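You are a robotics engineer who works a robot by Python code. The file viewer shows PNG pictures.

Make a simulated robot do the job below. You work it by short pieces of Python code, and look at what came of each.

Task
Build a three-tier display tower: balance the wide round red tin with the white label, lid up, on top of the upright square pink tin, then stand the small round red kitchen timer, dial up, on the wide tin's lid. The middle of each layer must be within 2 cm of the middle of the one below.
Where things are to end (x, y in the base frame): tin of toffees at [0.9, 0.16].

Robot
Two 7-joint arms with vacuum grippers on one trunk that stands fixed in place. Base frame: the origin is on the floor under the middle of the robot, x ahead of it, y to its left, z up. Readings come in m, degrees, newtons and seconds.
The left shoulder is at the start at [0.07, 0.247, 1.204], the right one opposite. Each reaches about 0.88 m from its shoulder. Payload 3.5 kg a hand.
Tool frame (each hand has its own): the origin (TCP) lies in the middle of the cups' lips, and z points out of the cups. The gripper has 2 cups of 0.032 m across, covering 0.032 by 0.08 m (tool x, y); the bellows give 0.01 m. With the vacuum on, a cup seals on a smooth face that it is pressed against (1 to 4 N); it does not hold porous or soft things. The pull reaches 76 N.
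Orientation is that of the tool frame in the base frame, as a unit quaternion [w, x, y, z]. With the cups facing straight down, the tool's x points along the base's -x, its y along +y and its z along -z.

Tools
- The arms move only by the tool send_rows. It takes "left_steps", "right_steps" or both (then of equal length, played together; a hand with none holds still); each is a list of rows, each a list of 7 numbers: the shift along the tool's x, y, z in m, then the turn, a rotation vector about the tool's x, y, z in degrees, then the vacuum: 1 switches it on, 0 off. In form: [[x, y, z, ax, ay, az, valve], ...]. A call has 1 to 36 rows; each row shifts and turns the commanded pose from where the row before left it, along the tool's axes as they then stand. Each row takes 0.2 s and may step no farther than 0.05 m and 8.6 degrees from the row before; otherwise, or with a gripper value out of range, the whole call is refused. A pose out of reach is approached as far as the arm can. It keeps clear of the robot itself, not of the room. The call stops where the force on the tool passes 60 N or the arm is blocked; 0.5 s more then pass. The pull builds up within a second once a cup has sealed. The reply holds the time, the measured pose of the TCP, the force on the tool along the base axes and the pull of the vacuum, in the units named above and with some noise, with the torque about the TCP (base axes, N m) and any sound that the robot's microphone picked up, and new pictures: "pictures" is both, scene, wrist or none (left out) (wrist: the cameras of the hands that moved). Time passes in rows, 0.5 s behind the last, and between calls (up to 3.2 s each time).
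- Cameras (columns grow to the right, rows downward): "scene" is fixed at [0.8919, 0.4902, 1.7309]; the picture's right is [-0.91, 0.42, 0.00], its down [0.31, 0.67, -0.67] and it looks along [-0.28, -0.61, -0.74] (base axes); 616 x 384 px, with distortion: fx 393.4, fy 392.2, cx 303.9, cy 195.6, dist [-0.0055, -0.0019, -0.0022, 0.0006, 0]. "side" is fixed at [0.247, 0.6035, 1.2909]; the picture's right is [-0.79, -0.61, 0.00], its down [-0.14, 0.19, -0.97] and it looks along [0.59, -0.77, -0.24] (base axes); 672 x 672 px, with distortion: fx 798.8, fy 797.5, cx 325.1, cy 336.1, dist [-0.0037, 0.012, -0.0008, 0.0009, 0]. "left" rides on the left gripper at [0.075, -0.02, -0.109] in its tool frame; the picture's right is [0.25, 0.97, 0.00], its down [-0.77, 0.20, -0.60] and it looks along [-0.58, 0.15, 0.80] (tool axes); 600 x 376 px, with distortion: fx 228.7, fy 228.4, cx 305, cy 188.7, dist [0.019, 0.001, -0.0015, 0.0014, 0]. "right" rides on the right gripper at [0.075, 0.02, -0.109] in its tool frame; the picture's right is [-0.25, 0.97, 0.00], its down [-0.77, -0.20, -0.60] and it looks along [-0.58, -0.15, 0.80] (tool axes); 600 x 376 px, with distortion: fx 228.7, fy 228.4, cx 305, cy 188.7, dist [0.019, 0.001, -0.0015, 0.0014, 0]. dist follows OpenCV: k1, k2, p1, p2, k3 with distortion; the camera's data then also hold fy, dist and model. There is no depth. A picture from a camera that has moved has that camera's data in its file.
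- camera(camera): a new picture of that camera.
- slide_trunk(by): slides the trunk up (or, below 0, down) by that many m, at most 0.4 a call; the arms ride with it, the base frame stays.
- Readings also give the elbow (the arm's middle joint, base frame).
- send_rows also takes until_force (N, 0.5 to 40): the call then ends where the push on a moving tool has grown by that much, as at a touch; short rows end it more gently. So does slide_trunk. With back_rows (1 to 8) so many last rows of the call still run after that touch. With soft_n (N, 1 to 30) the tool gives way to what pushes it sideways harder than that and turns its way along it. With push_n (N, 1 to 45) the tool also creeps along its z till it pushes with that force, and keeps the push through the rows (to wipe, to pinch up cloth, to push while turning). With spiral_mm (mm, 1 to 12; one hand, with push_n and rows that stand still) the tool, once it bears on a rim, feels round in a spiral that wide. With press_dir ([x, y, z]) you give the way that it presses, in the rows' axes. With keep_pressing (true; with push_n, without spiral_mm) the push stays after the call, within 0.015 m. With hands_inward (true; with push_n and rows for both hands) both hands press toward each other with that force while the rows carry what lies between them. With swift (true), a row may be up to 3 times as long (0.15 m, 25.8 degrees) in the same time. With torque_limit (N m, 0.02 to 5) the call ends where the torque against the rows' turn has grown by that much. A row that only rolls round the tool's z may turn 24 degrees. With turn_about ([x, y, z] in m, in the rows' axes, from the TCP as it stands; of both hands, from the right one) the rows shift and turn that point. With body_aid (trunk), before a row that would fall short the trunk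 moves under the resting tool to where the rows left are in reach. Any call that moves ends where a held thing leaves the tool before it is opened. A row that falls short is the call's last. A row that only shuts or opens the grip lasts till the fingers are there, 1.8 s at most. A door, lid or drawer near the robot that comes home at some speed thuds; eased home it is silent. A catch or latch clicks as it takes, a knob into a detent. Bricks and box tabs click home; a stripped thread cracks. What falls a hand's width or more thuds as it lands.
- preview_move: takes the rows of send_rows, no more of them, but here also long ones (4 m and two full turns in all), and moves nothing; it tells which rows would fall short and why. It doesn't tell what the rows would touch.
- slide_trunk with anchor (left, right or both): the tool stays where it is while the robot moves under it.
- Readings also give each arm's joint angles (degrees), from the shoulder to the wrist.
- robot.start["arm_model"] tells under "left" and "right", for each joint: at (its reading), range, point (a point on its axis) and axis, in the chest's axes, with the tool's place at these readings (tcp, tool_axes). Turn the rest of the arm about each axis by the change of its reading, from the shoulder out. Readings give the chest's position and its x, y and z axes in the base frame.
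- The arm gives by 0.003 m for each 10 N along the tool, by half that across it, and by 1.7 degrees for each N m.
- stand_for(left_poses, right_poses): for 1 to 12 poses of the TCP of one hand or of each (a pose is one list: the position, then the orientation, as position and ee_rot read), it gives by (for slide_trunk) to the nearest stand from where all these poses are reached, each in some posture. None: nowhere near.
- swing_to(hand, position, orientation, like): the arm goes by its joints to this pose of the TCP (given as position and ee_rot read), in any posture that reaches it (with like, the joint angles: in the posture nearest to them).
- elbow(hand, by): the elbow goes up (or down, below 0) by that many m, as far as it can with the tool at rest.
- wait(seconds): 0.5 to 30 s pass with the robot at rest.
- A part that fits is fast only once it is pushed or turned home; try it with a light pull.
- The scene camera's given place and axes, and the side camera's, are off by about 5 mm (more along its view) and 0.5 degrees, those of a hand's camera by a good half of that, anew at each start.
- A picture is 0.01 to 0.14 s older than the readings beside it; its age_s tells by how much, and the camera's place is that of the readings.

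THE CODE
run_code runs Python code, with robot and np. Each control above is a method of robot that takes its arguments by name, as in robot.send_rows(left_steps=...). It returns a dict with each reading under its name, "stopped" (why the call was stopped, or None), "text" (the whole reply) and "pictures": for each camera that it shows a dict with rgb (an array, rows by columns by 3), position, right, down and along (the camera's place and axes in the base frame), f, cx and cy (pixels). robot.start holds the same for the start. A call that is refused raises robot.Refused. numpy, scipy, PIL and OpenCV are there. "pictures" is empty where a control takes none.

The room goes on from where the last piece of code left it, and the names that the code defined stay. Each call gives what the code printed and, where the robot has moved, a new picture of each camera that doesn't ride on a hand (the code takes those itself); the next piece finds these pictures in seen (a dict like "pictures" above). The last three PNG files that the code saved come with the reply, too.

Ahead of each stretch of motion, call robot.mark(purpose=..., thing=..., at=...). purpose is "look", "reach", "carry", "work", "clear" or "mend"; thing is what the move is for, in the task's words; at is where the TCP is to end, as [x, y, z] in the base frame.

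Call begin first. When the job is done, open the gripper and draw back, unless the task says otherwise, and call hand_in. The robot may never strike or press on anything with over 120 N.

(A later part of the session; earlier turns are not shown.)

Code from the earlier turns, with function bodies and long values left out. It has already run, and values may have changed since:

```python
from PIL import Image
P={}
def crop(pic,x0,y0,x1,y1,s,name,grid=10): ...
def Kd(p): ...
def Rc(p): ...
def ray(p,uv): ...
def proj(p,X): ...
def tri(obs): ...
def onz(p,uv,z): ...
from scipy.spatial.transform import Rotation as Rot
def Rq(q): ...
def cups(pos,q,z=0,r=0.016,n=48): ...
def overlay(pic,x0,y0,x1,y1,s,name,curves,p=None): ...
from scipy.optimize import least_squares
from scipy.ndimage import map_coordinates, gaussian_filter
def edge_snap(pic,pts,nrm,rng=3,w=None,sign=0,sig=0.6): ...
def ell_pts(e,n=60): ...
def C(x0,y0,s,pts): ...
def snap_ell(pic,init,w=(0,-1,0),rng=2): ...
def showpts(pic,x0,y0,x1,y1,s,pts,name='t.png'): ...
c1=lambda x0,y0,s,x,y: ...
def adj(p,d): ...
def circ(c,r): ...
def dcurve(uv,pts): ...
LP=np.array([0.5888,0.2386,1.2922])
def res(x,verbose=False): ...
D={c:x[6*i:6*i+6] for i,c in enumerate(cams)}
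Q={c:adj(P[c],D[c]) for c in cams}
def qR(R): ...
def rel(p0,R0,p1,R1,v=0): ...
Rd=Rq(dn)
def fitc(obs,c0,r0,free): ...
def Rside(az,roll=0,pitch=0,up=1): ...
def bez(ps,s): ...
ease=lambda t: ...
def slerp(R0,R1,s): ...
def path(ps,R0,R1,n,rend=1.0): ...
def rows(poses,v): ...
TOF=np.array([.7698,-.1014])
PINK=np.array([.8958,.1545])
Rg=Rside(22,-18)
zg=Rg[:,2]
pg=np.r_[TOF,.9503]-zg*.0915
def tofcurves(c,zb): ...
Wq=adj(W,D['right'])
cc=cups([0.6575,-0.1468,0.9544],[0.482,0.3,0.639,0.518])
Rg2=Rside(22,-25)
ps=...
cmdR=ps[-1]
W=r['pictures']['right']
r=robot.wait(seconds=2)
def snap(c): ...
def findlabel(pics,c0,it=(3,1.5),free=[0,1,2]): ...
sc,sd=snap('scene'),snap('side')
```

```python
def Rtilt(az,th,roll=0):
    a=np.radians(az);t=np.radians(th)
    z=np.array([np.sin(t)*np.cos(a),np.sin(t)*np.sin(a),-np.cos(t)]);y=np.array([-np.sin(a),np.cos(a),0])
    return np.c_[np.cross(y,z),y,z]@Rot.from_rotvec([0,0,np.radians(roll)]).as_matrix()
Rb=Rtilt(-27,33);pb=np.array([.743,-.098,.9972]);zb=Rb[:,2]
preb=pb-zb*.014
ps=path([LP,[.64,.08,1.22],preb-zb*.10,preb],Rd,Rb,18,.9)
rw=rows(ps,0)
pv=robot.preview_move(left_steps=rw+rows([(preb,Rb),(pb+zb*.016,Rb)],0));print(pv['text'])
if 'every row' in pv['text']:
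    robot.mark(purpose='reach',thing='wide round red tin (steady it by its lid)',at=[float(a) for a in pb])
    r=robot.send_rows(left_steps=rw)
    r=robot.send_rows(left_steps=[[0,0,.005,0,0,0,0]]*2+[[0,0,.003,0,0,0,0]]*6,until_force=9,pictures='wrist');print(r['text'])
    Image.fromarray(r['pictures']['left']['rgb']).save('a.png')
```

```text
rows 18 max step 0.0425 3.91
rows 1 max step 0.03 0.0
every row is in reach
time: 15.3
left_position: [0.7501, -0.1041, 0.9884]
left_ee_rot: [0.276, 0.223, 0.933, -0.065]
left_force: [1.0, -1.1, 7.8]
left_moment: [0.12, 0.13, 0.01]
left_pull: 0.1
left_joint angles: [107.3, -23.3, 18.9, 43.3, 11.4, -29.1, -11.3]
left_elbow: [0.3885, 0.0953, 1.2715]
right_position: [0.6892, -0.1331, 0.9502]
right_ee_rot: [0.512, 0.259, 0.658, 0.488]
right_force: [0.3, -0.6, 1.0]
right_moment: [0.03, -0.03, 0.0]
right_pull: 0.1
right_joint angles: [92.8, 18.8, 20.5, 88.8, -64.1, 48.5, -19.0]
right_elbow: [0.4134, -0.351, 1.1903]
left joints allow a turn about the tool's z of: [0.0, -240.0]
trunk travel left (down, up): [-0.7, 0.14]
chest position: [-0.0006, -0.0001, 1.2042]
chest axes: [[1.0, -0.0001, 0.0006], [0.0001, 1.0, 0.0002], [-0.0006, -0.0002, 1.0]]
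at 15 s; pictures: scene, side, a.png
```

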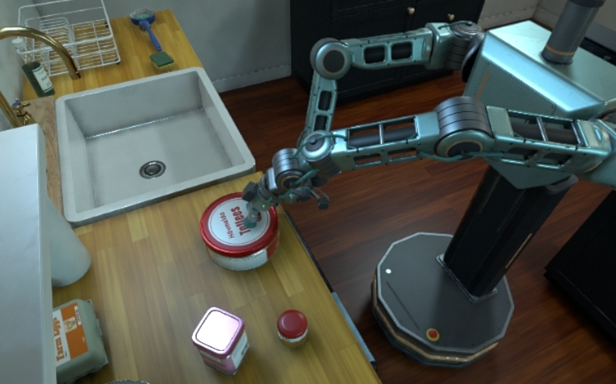

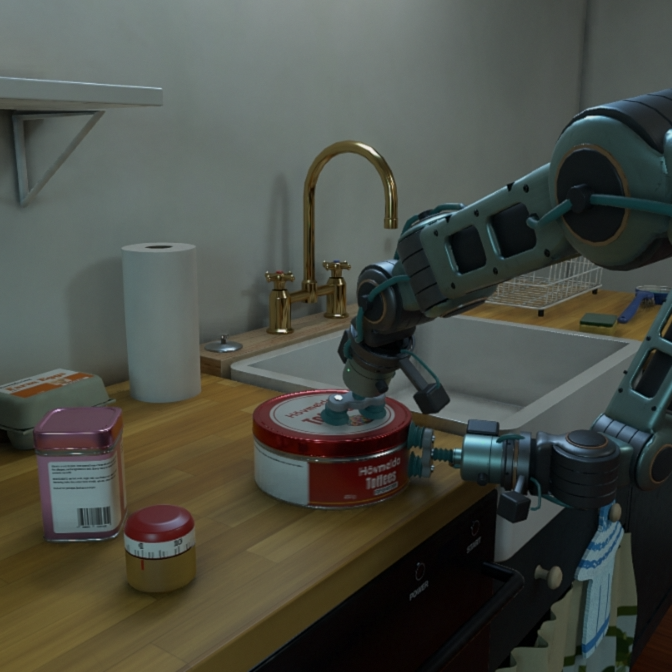

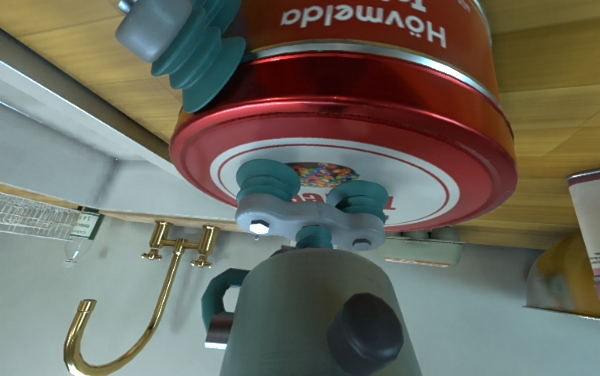

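```python
crop(seen['side'],290,330,470,500,6,'b.png')
robot.mark(purpose='reach',thing='wide round red tin (toffees)',at=[.695,-.131,.95])
r=robot.send_rows(right_steps=[[0,0,.001,0,0,0,1]]*7+[[0,0,0,0,0,0,1]]*4,until_force=6);print(r['text'])
L=snap('left');crop(L,90,0,420,270,4,'a.png')
W=snap('right');crop(W,200,0,400,240,4,'c.png');
```

```text
time: 17.7
left_position: [0.7501, -0.1037, 0.9888]
left_ee_rot: [0.276, 0.223, 0.933, -0.065]
left_force: [1.9, -0.5, 6.0]
left_mean force: [1.58, -0.03, 6.45]
left_moment: [0.02, 0.13, 0.0]
left_pull: 0.1
left_joint angles: [107.4, -23.3, 18.9, 43.3, 11.4, -29.1, -11.3]
left_elbow: [0.3885, 0.0953, 1.2715]
right_position: [0.6949, -0.1305, 0.9495]
right_ee_rot: [0.511, 0.26, 0.658, 0.488]
right_force: [-3.9, -0.6, -1.0]
right_mean force: [-3.63, -1.39, -0.54]
right_moment: [0.03, -0.04, 0.04]
right_pull: 0.1
right_joint angles: [92.8, 18.5, 21.2, 87.6, -62.2, 48.3, -17.3]
right_elbow: [0.4144, -0.3484, 1.1936]
right joints allow a turn about the tool's z of: [250.0, -240.0]
trunk travel left (down, up): [-0.7, 0.14]
chest position: [-0.0009, -0.0001, 1.2041]
chest axes: [[1.0, 0.0, 0.0009], [0.0, 1.0, 0.0003], [-0.0009, -0.0003, 1.0]]
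at 18 s; pictures: scene, side, b.png, a.png, c.png
```

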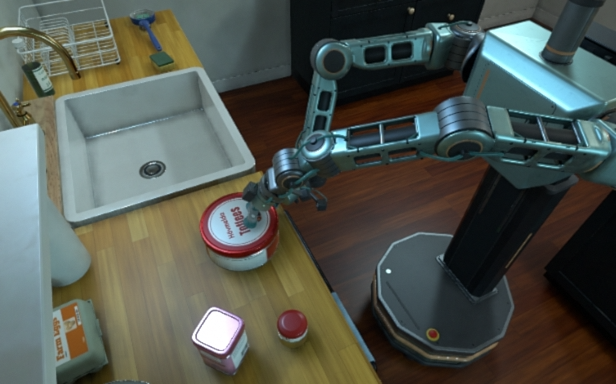

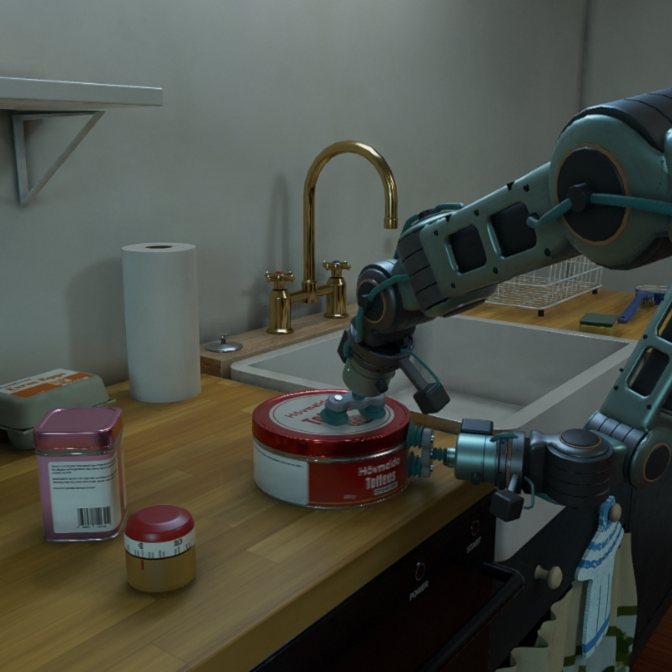

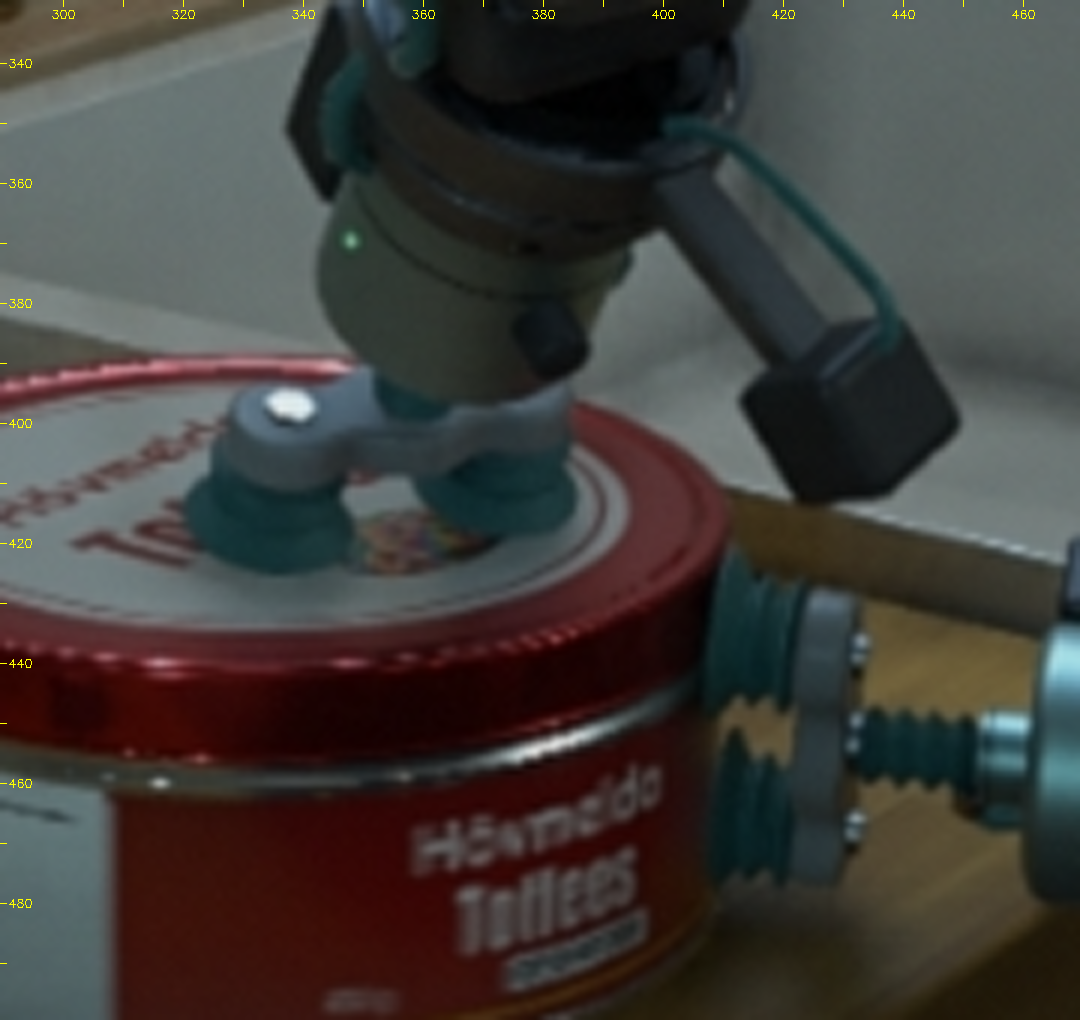

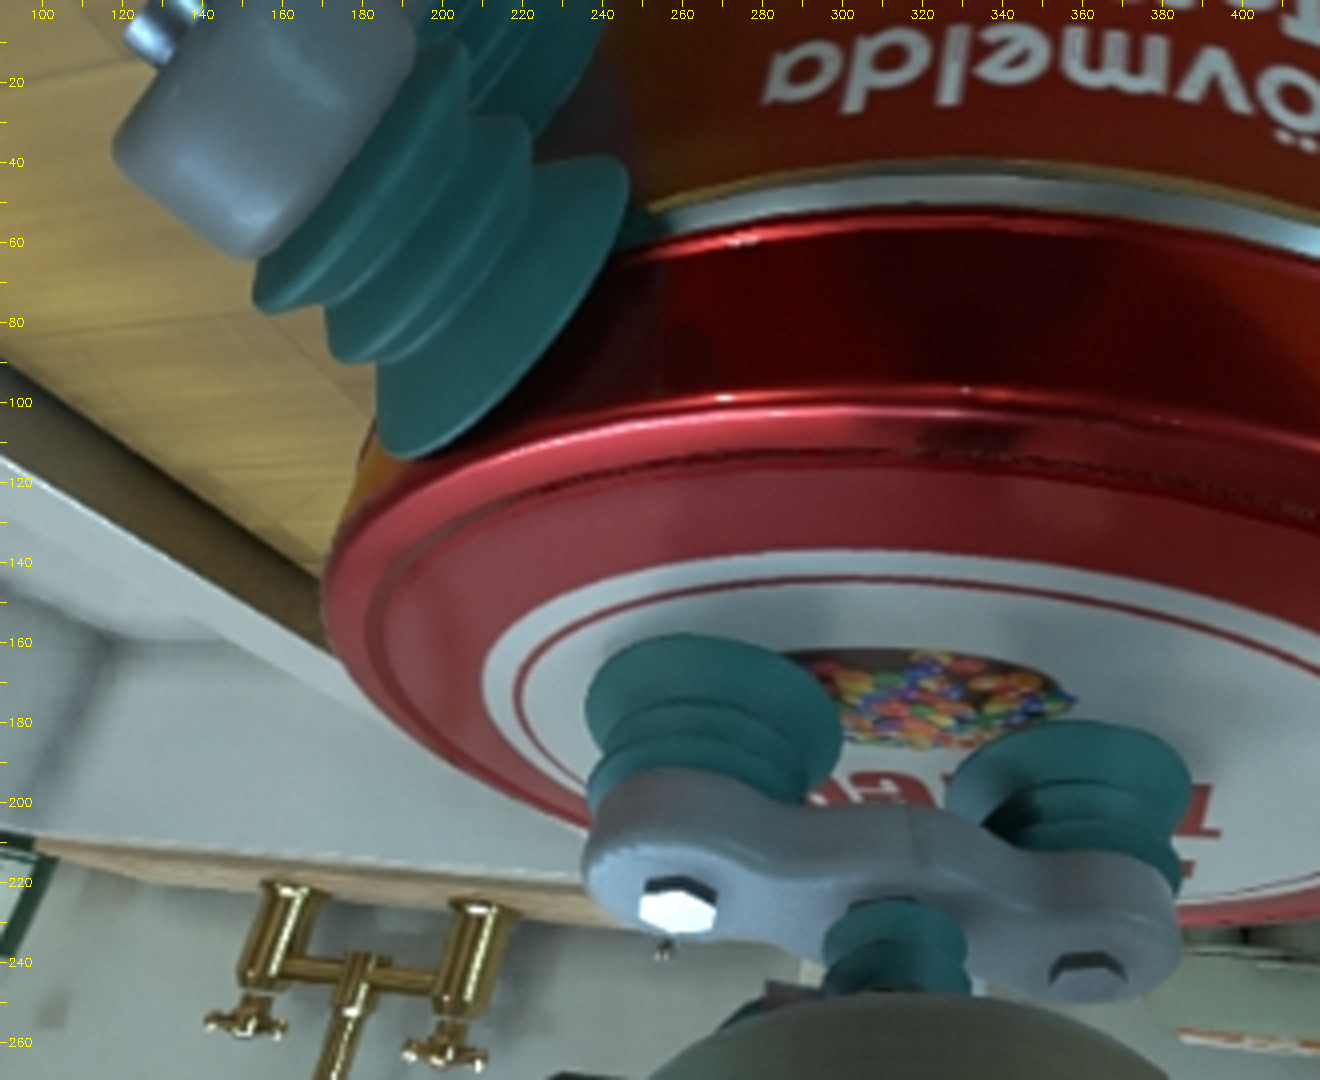

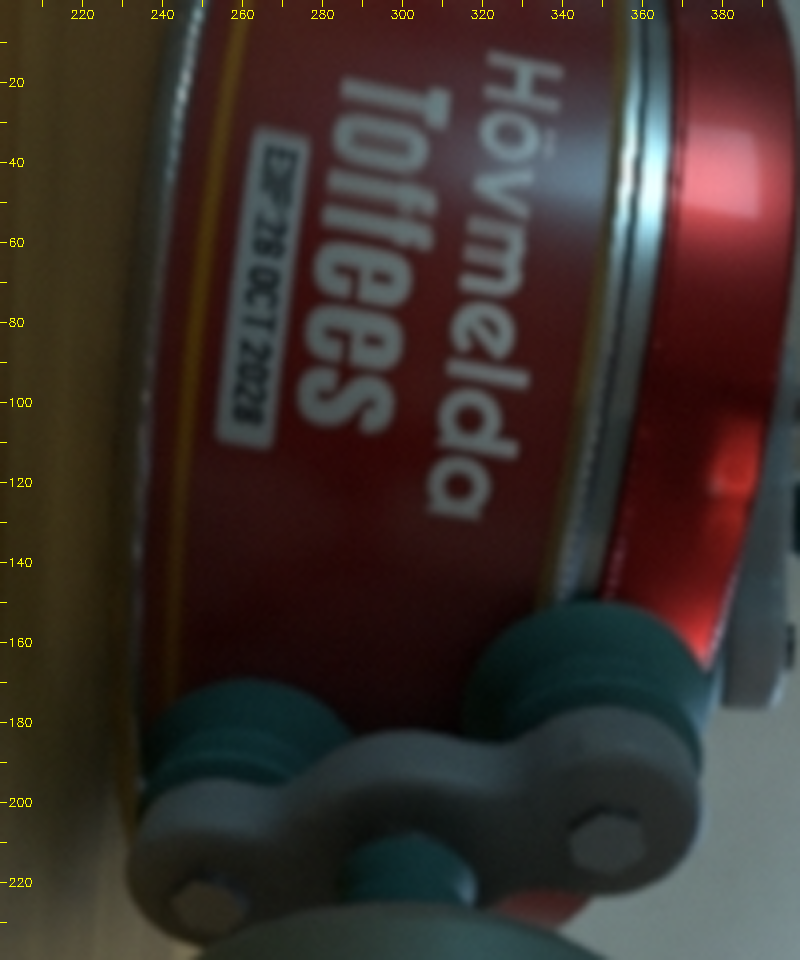

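```python
dl=list(Rb.T@np.array([0,0,-.0007]))
r=robot.send_rows(left_steps=[dl+[0,0,0,0]]*3+[[0]*7]*7,right_steps=[[0,0,.001,0,0,0,1]]*5+[[0,0,0,0,0,0,1]]*5);print(r['text'])
L=snap('left');crop(L,90,0,420,270,4,'a.png');
```

```text
time: 19.8
left_position: [0.7502, -0.1022, 0.9884]
left_ee_rot: [0.276, 0.223, 0.933, -0.065]
left_force: [3.0, 0.8, 7.9]
left_mean force: [2.44, 1.18, 7.88]
left_moment: [0.03, 0.15, -0.01]
left_pull: 0.1
left_joint angles: [107.2, -23.2, 18.8, 43.2, 11.3, -29.0, -11.4]
left_elbow: [0.3878, 0.098, 1.2714]
right_position: [0.6997, -0.129, 0.9507]
right_ee_rot: [0.511, 0.26, 0.657, 0.489]
right_force: [-6.3, -2.6, 1.2]
right_mean force: [-5.22, -2.43, 1.28]
right_moment: [0.01, 0.05, 0.01]
right_pull: 0.0
right_joint angles: [92.7, 18.2, 21.7, 86.7, -60.9, 48.1, -16.1]
right_elbow: [0.4152, -0.3487, 1.1881]
left joints allow a turn about the tool's z of: [0.0, -240.0]
right joints allow a turn about the tool's z of: [250.0, -240.0]
trunk travel left (down, up): [-0.7, 0.14]
chest position: [-0.0011, 0.0003, 1.2032]
chest axes: [[1.0, 0.0, 0.0013], [0.0, 1.0, 0.0002], [-0.0013, -0.0002, 1.0]]
at 20 s; pictures: scene, side, a.png
```

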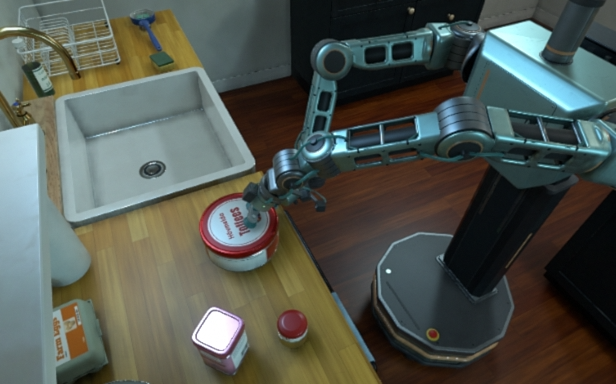

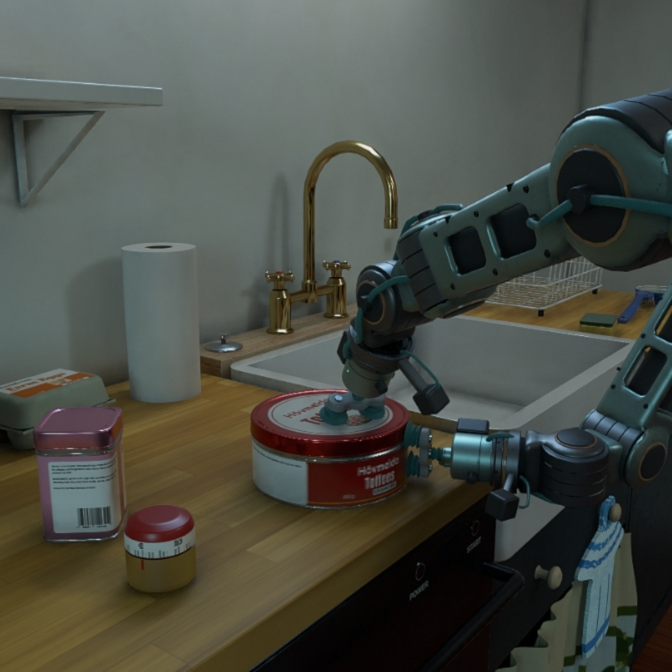

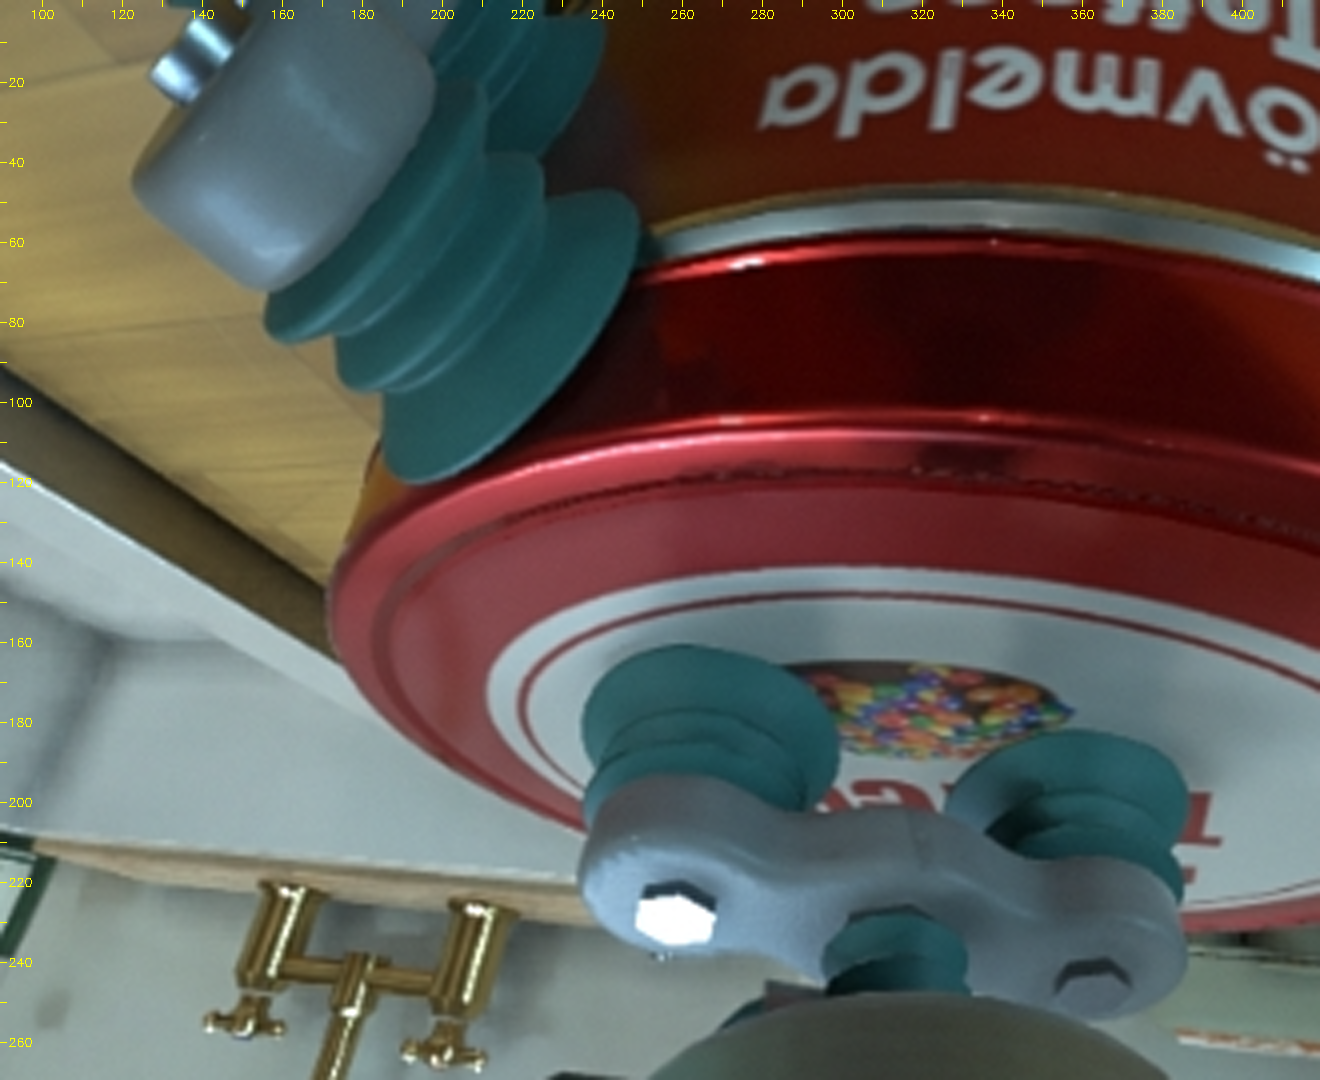

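```python
a=crop(P['left'],225,140,400,265,6,'a.png');b=crop(L,225,140,400,265,6,'b.png')
crop(snap('side'),305,365,405,440,10,'c.png');
```

```text
at 20 s; pictures: a.png, b.png, c.png
```

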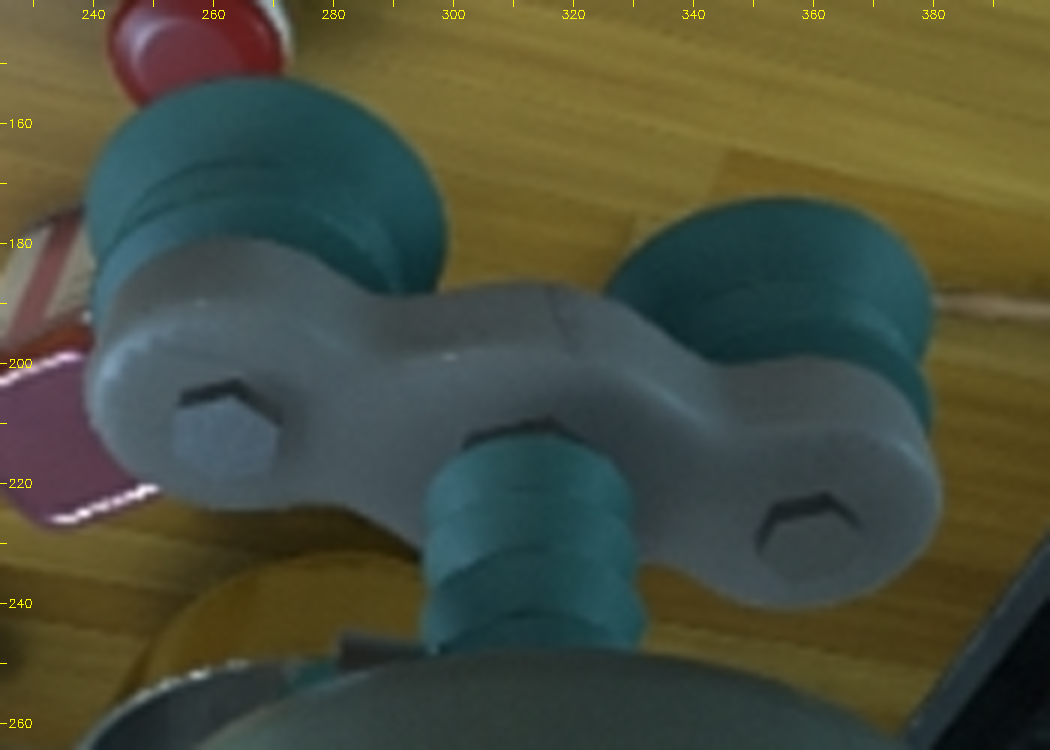

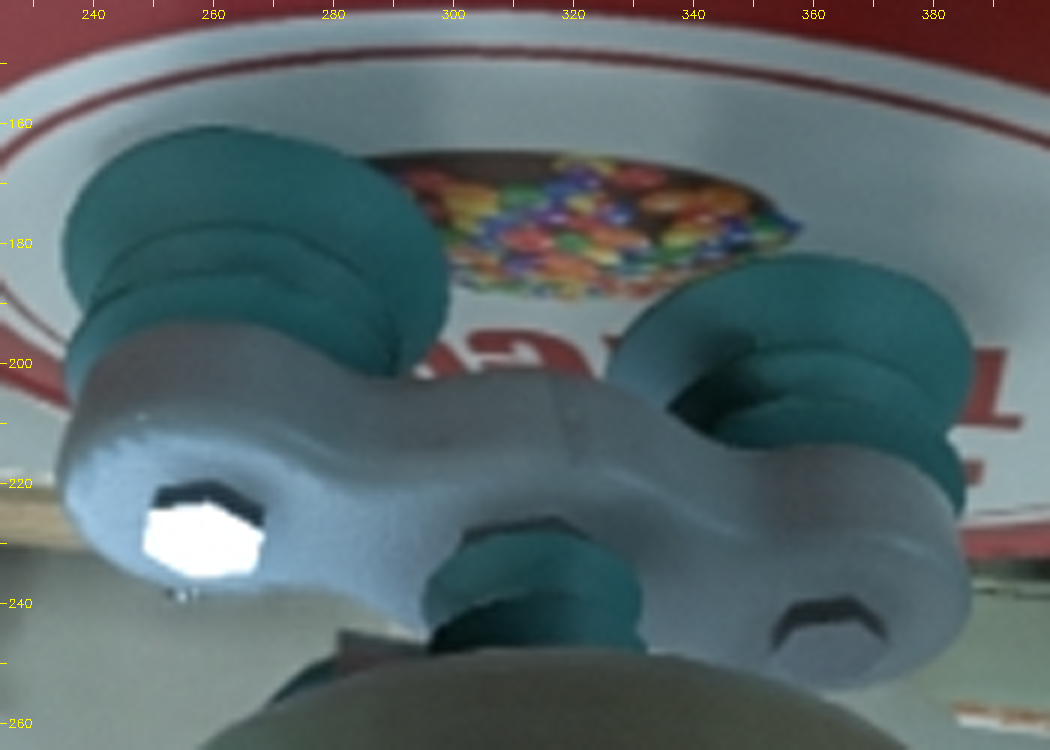

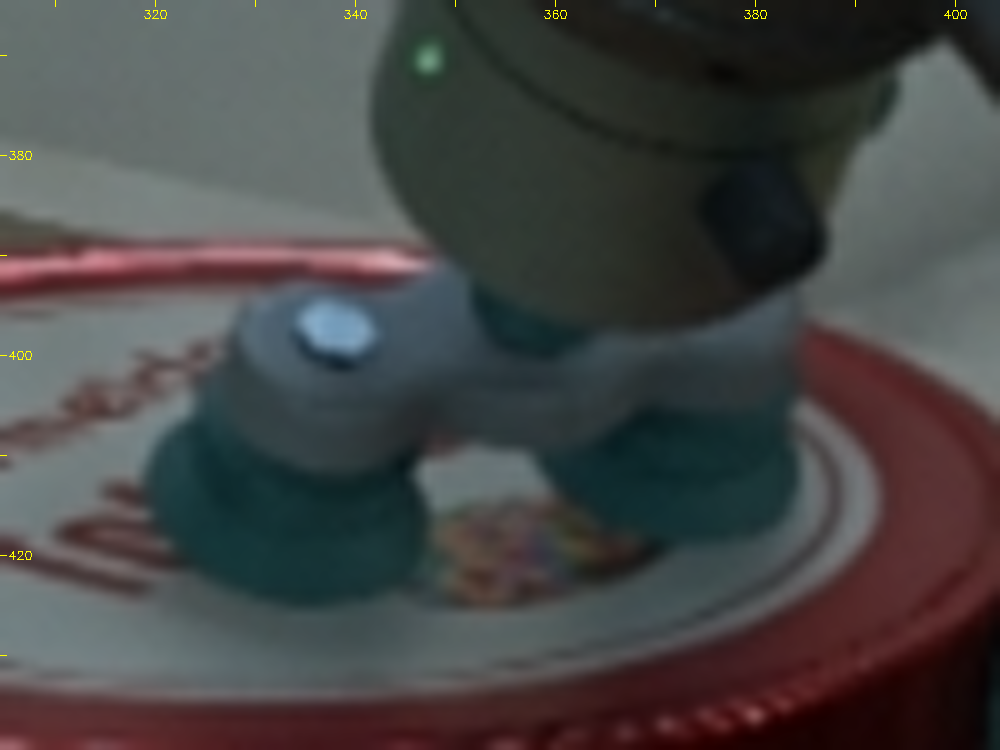

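```python
# left camera in tool frame
def cam_in_tool(q,p,R):
    t=dict(q);t['position']=R.T@(q['position']-p)
    for k in('right','down','along'): t[k]=R.T@q[k]
    return t
LT=cam_in_tool(Q['left'],LP,Rd);print(LT['position'])
n0=C(225,140,6,[(224,436),(812,546)])
for uv in n0:
    o,v=ray(LT,uv);print(o+v*(-o[0]/v[0]))
def headfit(cam,nuts,edges,h):
    def f(v):
        R=Rot.from_rotvec([v[3],v[4],0]).as_matrix();t=v[:3]
        e=(proj(cam,np.array([[0,-.024,-h],[0,.024,-h]])@R.T+t)-nuts).ravel()
        ds=np.array([dcurve(proj(cam,circ([0,s*.024,0],.0163)@R.T+t),edges) for s in(-1,1)])
        return np.r_[e*2,ds[np.argmin(abs(ds),0),np.arange(ds.shape[1])]]
    s=least_squares(f,np.zeros(5),x_scale=.01);return np.round(s.x[:3]*1000,1),np.round(np.degrees(s.x[3:]),1),s.fun.std().round(2)
e0=C(225,140,6,[(87,205),(130,117),(250,76),(370,116),(447,230),(438,290),(606,291),(680,222),(785,197),(885,226),(935,310)])
n1=C(225,140,6,[(203,539),(830,651)])
e1=C(225,140,6,[(64,245),(110,163),(220,126),(360,165),(450,285),(425,347),(608,375),(680,288),(805,254),(920,290),(972,370),(955,425)])
for h in(.024,.026,.028):
    print(h,headfit(LT,n0,e0,h),headfit(LT,n1,e1,h))
```

```text
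[ 0.07409952 -0.02265214 -0.10369564]
[ 0.         -0.02362502 -0.02742331]
[ 0.          0.02421657 -0.0272851 ]
0.024 (array([ 1.5,  0.1, -2.8]), array([0.6, 4.6]), np.float64(0.86)) (array([  3.5,   0. , -12.7]), array([ 0.7, 11.7]), np.float64(1.54))
0.026 (array([ 0.3,  0.3, -1. ]), array([0.2, 1.3]), np.float64(0.24)) (array([  2.1,   0.3, -10.7]), array([0.2, 8.1]), np.float64(0.56))
0.028 (array([-0.9,  0.4,  0.6]), array([-0.2, -1.7]), np.float64(0.59)) (array([ 0.7,  0.6, -8.9]), array([-0.3,  4.2]), np.float64(0.66))
at 20 s; pictures: none, as the robot has not moved
```

```python
sc,sd=snap('scene'),snap('side')
def findlabel(pics,c0,it=(3,1.5,1.2),free=[0,1,2],tilt=False,t0=(0,0)):
    v=np.r_[c0,np.radians(t0)].astype(float);fr=list(free)+([3,4] if tilt else [])
    cur=lambda v:circ([0,0,0],.0729)@Rot.from_rotvec([v[3],v[4],0]).as_matrix().T+v[:3]
    for rng in it:
        obs=[]
        for q in pics:
            uv=proj(q,cur(v))[:-1:3];t=np.roll(uv,-1,0)-np.roll(uv,1,0);n=np.c_[t[:,1],-t[:,0]];n/=np.linalg.norm(n,axis=1)[:,None]
            n*=np.sign(np.sum(n*(uv-uv.mean(0)),1))[:,None]
            e,s=edge_snap(q,uv,n,rng,(0,-1,0))
            def col(xy): return np.stack([map_coordinates(q['rgb'][...,k].astype(float),[xy[:,1],xy[:,0]],order=1) for k in range(3)],-1)
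            o=col(e+1.5*n);ok=(o[:,0]>1.2*o[:,1])&(s>12)
            obs.append((q,e[ok]))
        def f(w):
            u=v.copy();u[fr]=w;return np.concatenate([dcurve(proj(q,cur(u)),e) for q,e in obs])
        s=least_squares(f,v[fr],x_scale=.01,loss='soft_l1',f_scale=.4);v[fr]=s.x
    print('label',np.round(v[:3],4),np.round(np.degrees(v[3:]),1),'res',np.median(abs(s.fun)).round(2),[len(e) for q,e in obs])
    return v
v=findlabel([sc,sd],[.776,-.098,.9883]);tcn=v[:3]
v2=findlabel([L],tcn,it=(6,3,1.5),free=[0,1])
# rim groove radius from left camera
for uv in C(90,0,4,[(850,462),(600,482),(385,630),(1200,505)]): print(np.linalg.norm(onz(L,uv,.9884)[:2]-v2[:2]).round(4))
SH=np.array([.0698,.2467])
d=tcn[:2]-SH;az=np.degrees(np.arctan2(d[1],d[0]));u=d/np.linalg.norm(d);print(az,np.linalg.norm(d))
gp=np.r_[tcn[:2]-u*.063,.9884]
cL=np.array([.7505,-.104,.985])
for th in(8,10,12,14,16):
    R1=Rtilt(az,th)
    print(th,robot.preview_move(left_steps=[rel(cL,Rb,gp+[0,0,.02],R1),rel(gp+[0,0,.02],R1,gp-[0,0,.012],R1)])['text'])
```

```text
label [ 0.7748 -0.0984  0.9883] [0. 0.] res 0.19 [66, 68]
label [ 0.7756 -0.0981  0.9883] [0. 0.] res 0.78 [54]
0.0879
0.088
0.0856
0.0871
-26.082931606245772 0.7849933313551701
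8 left hand would fall short: row 1, 2 (row 1: joint 2 at its end (1 is at the shoulder); short by 0.028 m and 14.0 degrees; no clear posture reaches the last pose from here; it does with the tool turned by [10.0, -28.0, 3.0] degrees about the base axes; with body_aid the robot looks for a place from which the rows are in reach)
10 left hand would fall short: row 1, 2 (row 1: joint 2 at its end (1 is at the shoulder); short by 0.023 m and 11.0 degrees; another posture of the arm reaches the last pose; with body_aid the robot looks for a place from which the rows are in reach)
12 left hand would fall short: row 1, 2 (row 1: joint 2 at its end (1 is at the shoulder); short by 0.014 m and 7.0 degrees; another posture of the arm reaches the last pose; with body_aid the robot looks for a place from which the rows are in reach)
14 left hand would fall short: row 1, 2 (row 1: the arm would meet the robot's body; short by 0.016 m and 6.0 degrees; another posture of the arm reaches the last pose; with body_aid the robot looks for a place from which the rows are in reach)
16 every row is in reach
at 20 s; pictures: scene, side
```

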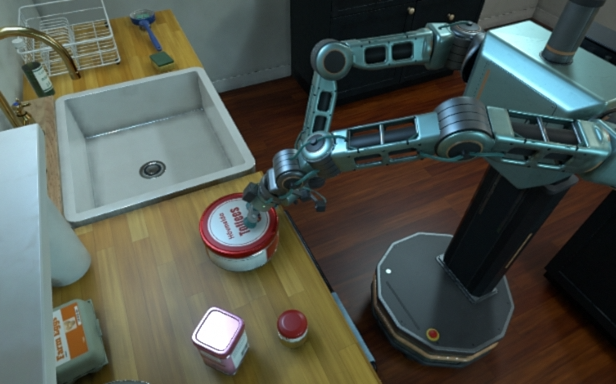

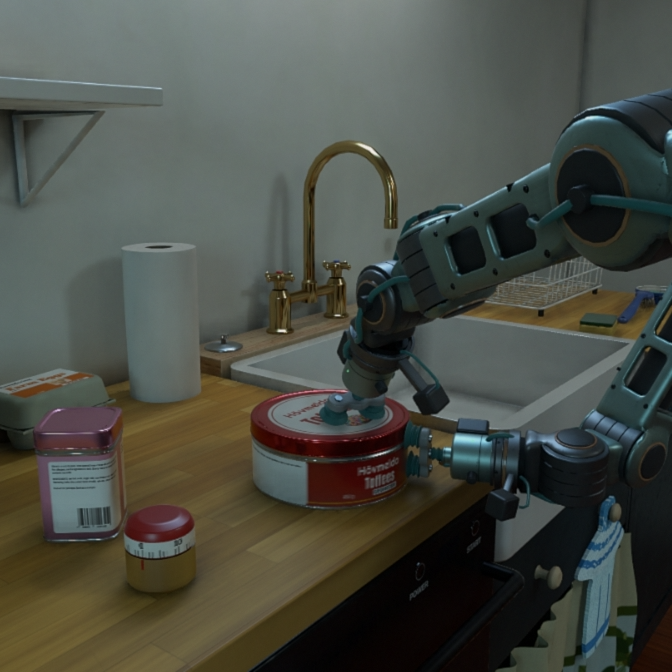

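```python
dv=np.array([-.015,.088,0])
t2=tcn[:2]+dv[:2];d=t2-SH;az=np.degrees(np.arctan2(d[1],d[0]));u=d/np.linalg.norm(d);print(az,np.linalg.norm(d))
gp=np.r_[t2-u*.065,.9884]
dP=PINK-SH;azP=np.degrees(np.arctan2(dP[1],dP[0]));uP=dP/np.linalg.norm(dP);print(azP,np.linalg.norm(dP))
base=[(cL,Rb),(cL+dv,Rb),(gp+[0,0,.02],Rtilt(az,0)),(gp-[0,0,.008],Rtilt(az,0)),(gp+[0,0,.13],Rtilt(az,14))]
print(robot.preview_move(left_steps=rows(base,0))['text'])
for w in(.68,.685,.69,.695,.70,.72):
    R1=Rtilt(azP,22);p=np.r_[SH+uP*w,1.204]+R1[:,2]*.19
    print(w,robot.preview_move(left_steps=rows(base+[(p,R1)],0))['text'])
```

```text
-20.437378359808807 0.7364017646340805
-6.369120547117489 0.8311298574831734
rows 4 max step 0.138 33.63
every row is in reach
rows 5 max step 0.2117 33.63
0.68 every row is in reach
rows 5 max step 0.2141 33.63
0.685 every row is in reach
rows 5 max step 0.2166 33.63
0.69 every row is in reach
rows 5 max step 0.2192 33.63
0.695 every row is in reach
rows 5 max step 0.2218 33.63
0.7 left hand would fall short: row 5 (row 5: the arm is stretched; short by 0.009 m and 1.0 degrees; no clear posture reaches the last pose from here; it does with the tool turned by [-3.0, -30.0, 0.0] degrees about the base axes; with body_aid the robot looks for a place from which the rows are in reach)
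rows 5 max step 0.2333 33.63
0.72 left hand would fall short: row 5 (row 5: the arm is stretched; short by 0.048 m and 3.0 degrees; no clear posture reaches the last pose from here; it does with the tool turned by [-3.0, -30.0, 0.0] degrees about the base axes; with body_aid the robot looks for a place from which the rows are in reach)
at 20 s; pictures: scene, side
```

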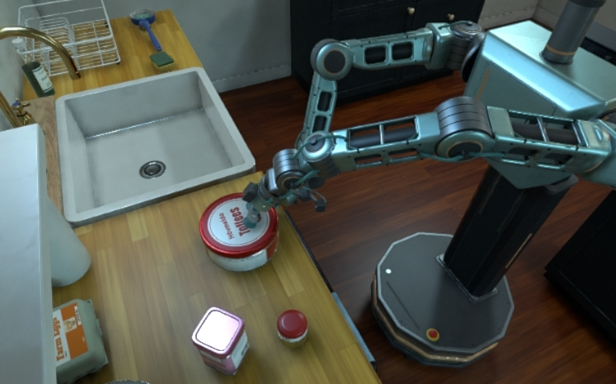

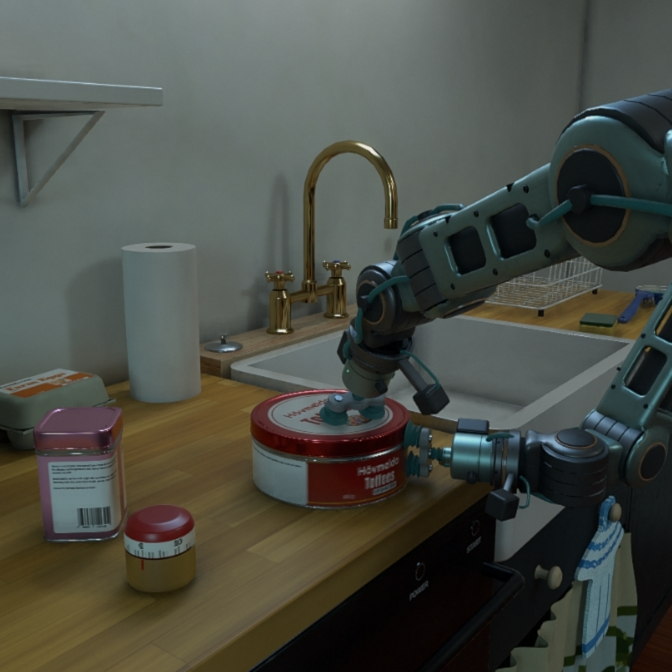

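```python
p0=np.array([.70,-.129,.95]);p1=p0-zg*.11+[0,0,.02]
robot.mark(purpose='clear',thing='wide round red tin (no seal on its wall)',at=[float(a) for a in p1])
r=robot.send_rows(right_steps=rows(path([p0,p0-zg*.05,p1],Rg2,Rg2,6),0))
robot.mark(purpose='mend',thing='wide round red tin (slide it into reach of a lid grip)',at=[float(a) for a in cL+dv])
r=robot.send_rows(left_steps=rows(path([cL,cL+dv],Rb,Rb,9),0),pictures='wrist');print(r['text'])
Image.fromarray(r['pictures']['left']['rgb']).save('a.png')
```

```text
rows 6 max step 0.0277 0.0
rows 9 max step 0.0148 0.0
time: 23.7
left_position: [0.735, -0.0167, 0.9897]
left_ee_rot: [0.277, 0.225, 0.932, -0.064]
left_force: [-0.1, -5.4, 13.3]
left_moment: [0.23, 0.09, 0.06]
left_pull: 0.1
left_joint angles: [117.0, -13.2, 19.4, 65.7, 6.5, -18.0, -13.9]
left_elbow: [0.3905, 0.1557, 1.3326]
right_position: [0.6009, -0.1702, 0.9714]
right_ee_rot: [0.515, 0.259, 0.656, 0.487]
right_force: [0.7, 0.2, -0.3]
right_moment: [-0.05, 0.01, 0.02]
right_pull: 0.1
right_joint angles: [90.2, 33.4, 26.4, 110.4, -78.7, 41.4, -49.4]
right_elbow: [0.3735, -0.4328, 1.1745]
left joints allow a turn about the tool's z of: [60.0, -270.0]
trunk travel left (down, up): [-0.7, 0.14]
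chest position: [-0.0007, -0.0011, 1.2009]
chest axes: [[1.0, -0.0002, 0.0015], [0.0002, 1.0, 0.0012], [-0.0015, -0.0012, 1.0]]
at 24 s; pictures: scene, side, a.png
```

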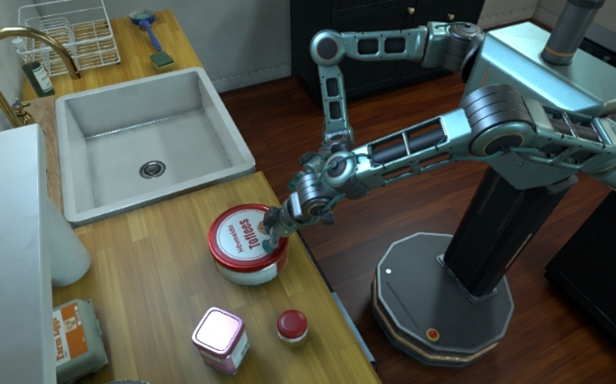

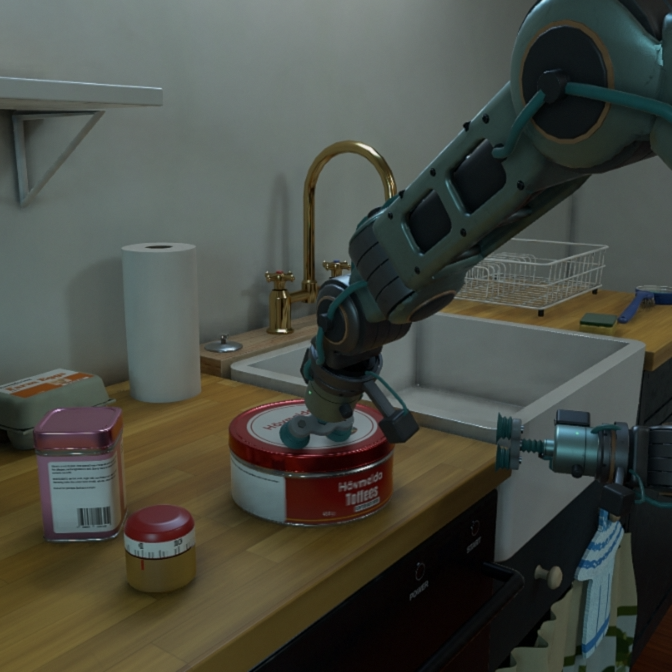

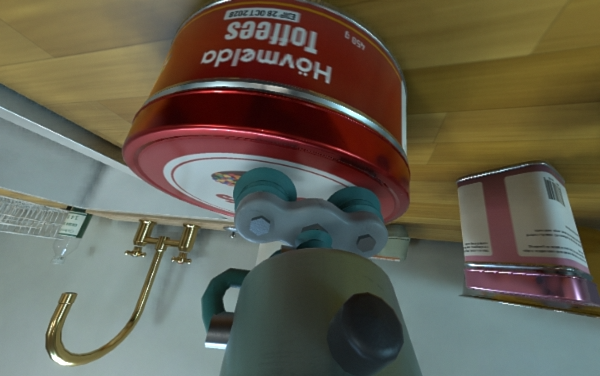

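```python
sc,sd,L=snap('scene'),snap('side'),snap('left')
g=tri([(sc,(248,236)),(sd,(311,425))])[0];print(g)
v=findlabel([sc,sd],[g[0],g[1],.9883],it=(5,3,1.5,1.2));tcn=v[:3]
crop(L,225,140,400,265,6,'b.png')
overlay(sd,210,370,430,540,5,'a.png',tofcurves(tcn[:2],.9109))
d=tcn[:2]-SH;az=np.degrees(np.arctan2(d[1],d[0]));u=d/np.linalg.norm(d);print(az,np.linalg.norm(d))
gp=np.r_[tcn[:2]-u*.065,.9884]
cL=cL+dv
for th in(0,3,6,9):
    R1=Rtilt(az,th)
    print(th,robot.preview_move(left_steps=[rel(cL,Rb,gp+[0,0,.02],R1),rel(gp+[0,0,.02],R1,gp-[0,0,.012],R1)])['text'])
```

```text
[ 0.76752301 -0.05059827  0.9865083 ]
label [ 0.7666 -0.0541  0.9885] [0. 0.] res 0.2 [66, 67]
-23.35176667783589 0.7589179656707764
0 every row is in reach
3 every row is in reach
6 every row is in reach
9 every row is in reach
at 24 s; pictures: scene, side, b.png, a.png
```

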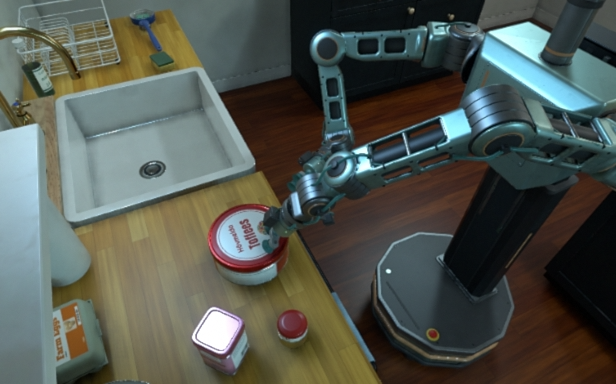

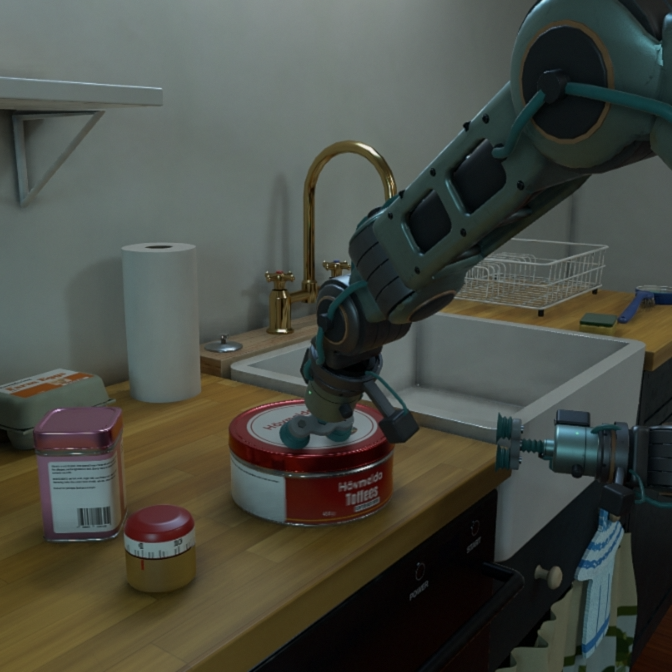

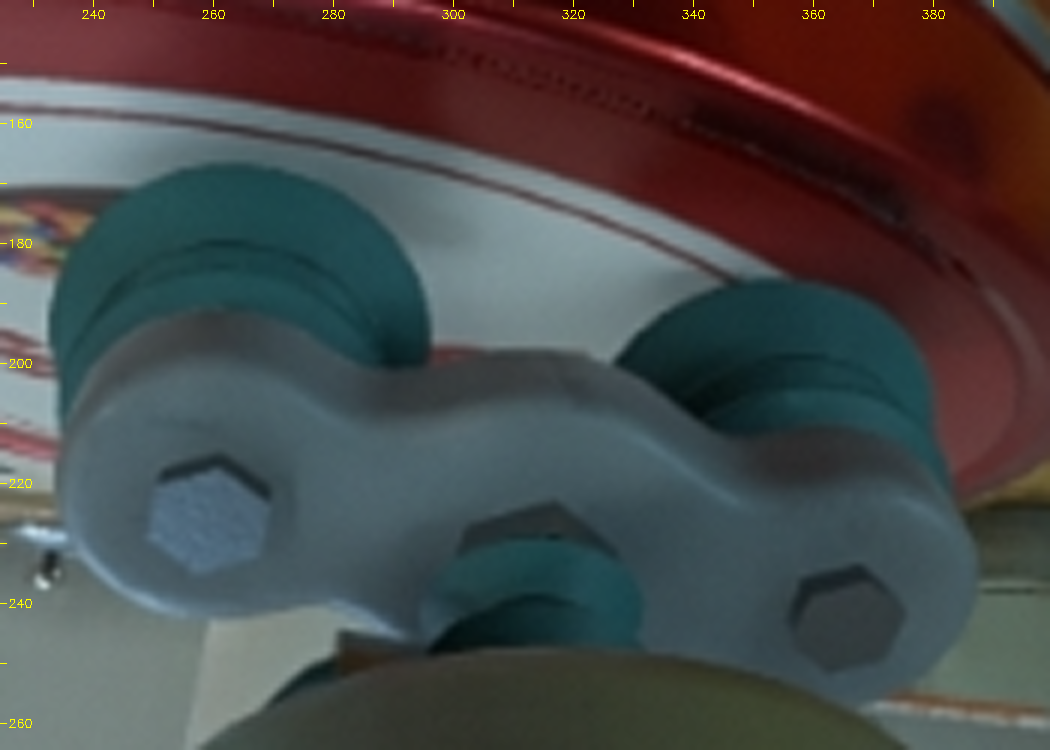

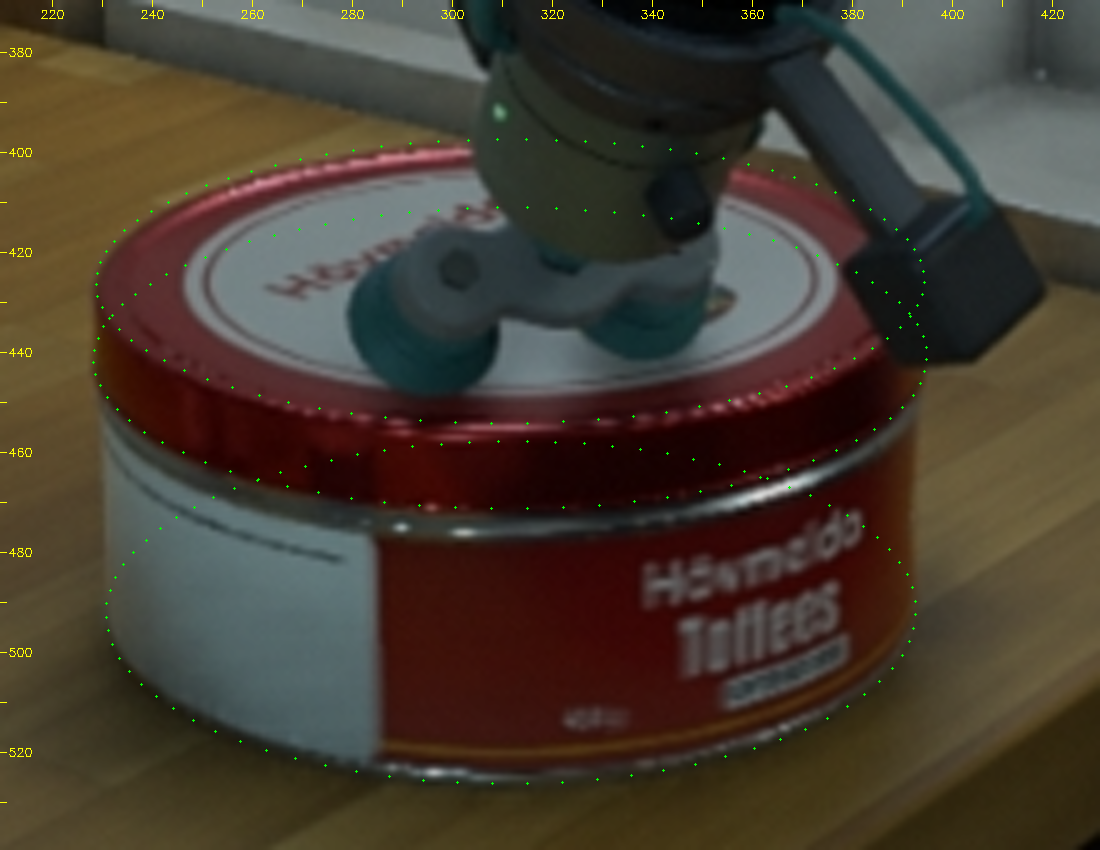

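```python
n2=C(225,140,6,[(210,521),(847,625)])
e2=C(225,140,6,[(50,320),(100,216),(230,163),(360,213),(431,330),(615,362),(690,303),(790,279),(890,317),(934,400)])
print(headfit(LT,n0,e0,.027),headfit(LT,n1,e1,.027),headfit(LT,n2,e2,.027))
R1=Rtilt(az,3);gp=np.r_[tcn[:2]-u*.064,.9884]
cL=np.array([.735,-.0155,.9855])
hov=gp+[0,0,.012]
ps=[(bez([cL,cL+[-.008,.004,.045],hov+[0,0,.025],hov],ease(i/10)),slerp(Rb,R1,ease(np.clip((i-1)/8,0,1)))) for i in range(11)]
rw=rows(ps,0);pv=robot.preview_move(left_steps=rw);print(pv['text'])
if 'every row' in pv['text']:
    robot.mark(purpose='reach',thing='wide round red tin (toffees)',at=[float(a) for a in gp])
    r=robot.send_rows(left_steps=rw,pictures='wrist');print(r['text']);print(hov,qR(R1))
    sc,sd,L=snap('scene'),snap('side'),snap('left')
    v=findlabel([sc,sd],tcn);tcn=v[:3]
    overlay(L,0,0,600,376,2,'a.png',cups(gp,qR(Rtilt(az,0))))
```

```text
(array([-0.3,  0.4, -0.2]), array([ 0. , -0.3]), np.float64(0.32)) (array([ 1.4,  0.5, -9.7]), array([-0.1,  6.1]), np.float64(0.4)) (array([ -4.4,   0.2, -10.5]), array([  1.2, -12.4]), np.float64(0.37))
rows 10 max step 0.0107 5.55
every row is in reach
time: 26.2
left_position: [0.707, -0.0261, 0.9986]
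left_ee_rot: [0.023, 0.203, 0.979, -0.005]
left_force: [0.2, -0.2, 0.0]
left_moment: [-0.01, 0.03, -0.01]
left_pull: 0.1
left_joint angles: [103.9, -23.1, 9.4, 28.5, 11.9, -71.2, -10.4]
left_elbow: [0.3956, 0.1018, 1.2501]
right_position: [0.6011, -0.1689, 0.9697]
right_ee_rot: [0.515, 0.258, 0.658, 0.486]
right_force: [-1.1, 0.7, 0.8]
right_moment: [-0.02, -0.02, 0.02]
right_pull: 0.2
right_joint angles: [90.2, 33.3, 26.4, 110.4, -78.7, 41.5, -49.5]
right_elbow: [0.3765, -0.4316, 1.1743]
left joints allow a turn about the tool's z of: [200.0, -190.0]
trunk travel left (down, up): [-0.7, 0.14]
chest position: [0.0005, -0.0002, 1.2003]
chest axes: [[1.0, 0.0, -0.0001], [0.0, 1.0, 0.0002], [0.0001, -0.0002, 1.0]]
[ 0.70779628 -0.02874822  1.0004    ] [0.025635296990729344, 0.20230575880295518, 0.9789724956976306, -0.005297562733009032]
label [ 0.7666 -0.0544  0.9883] [0. 0.] res 0.2 [59, 64]
at 26 s; pictures: scene, side, a.png
```

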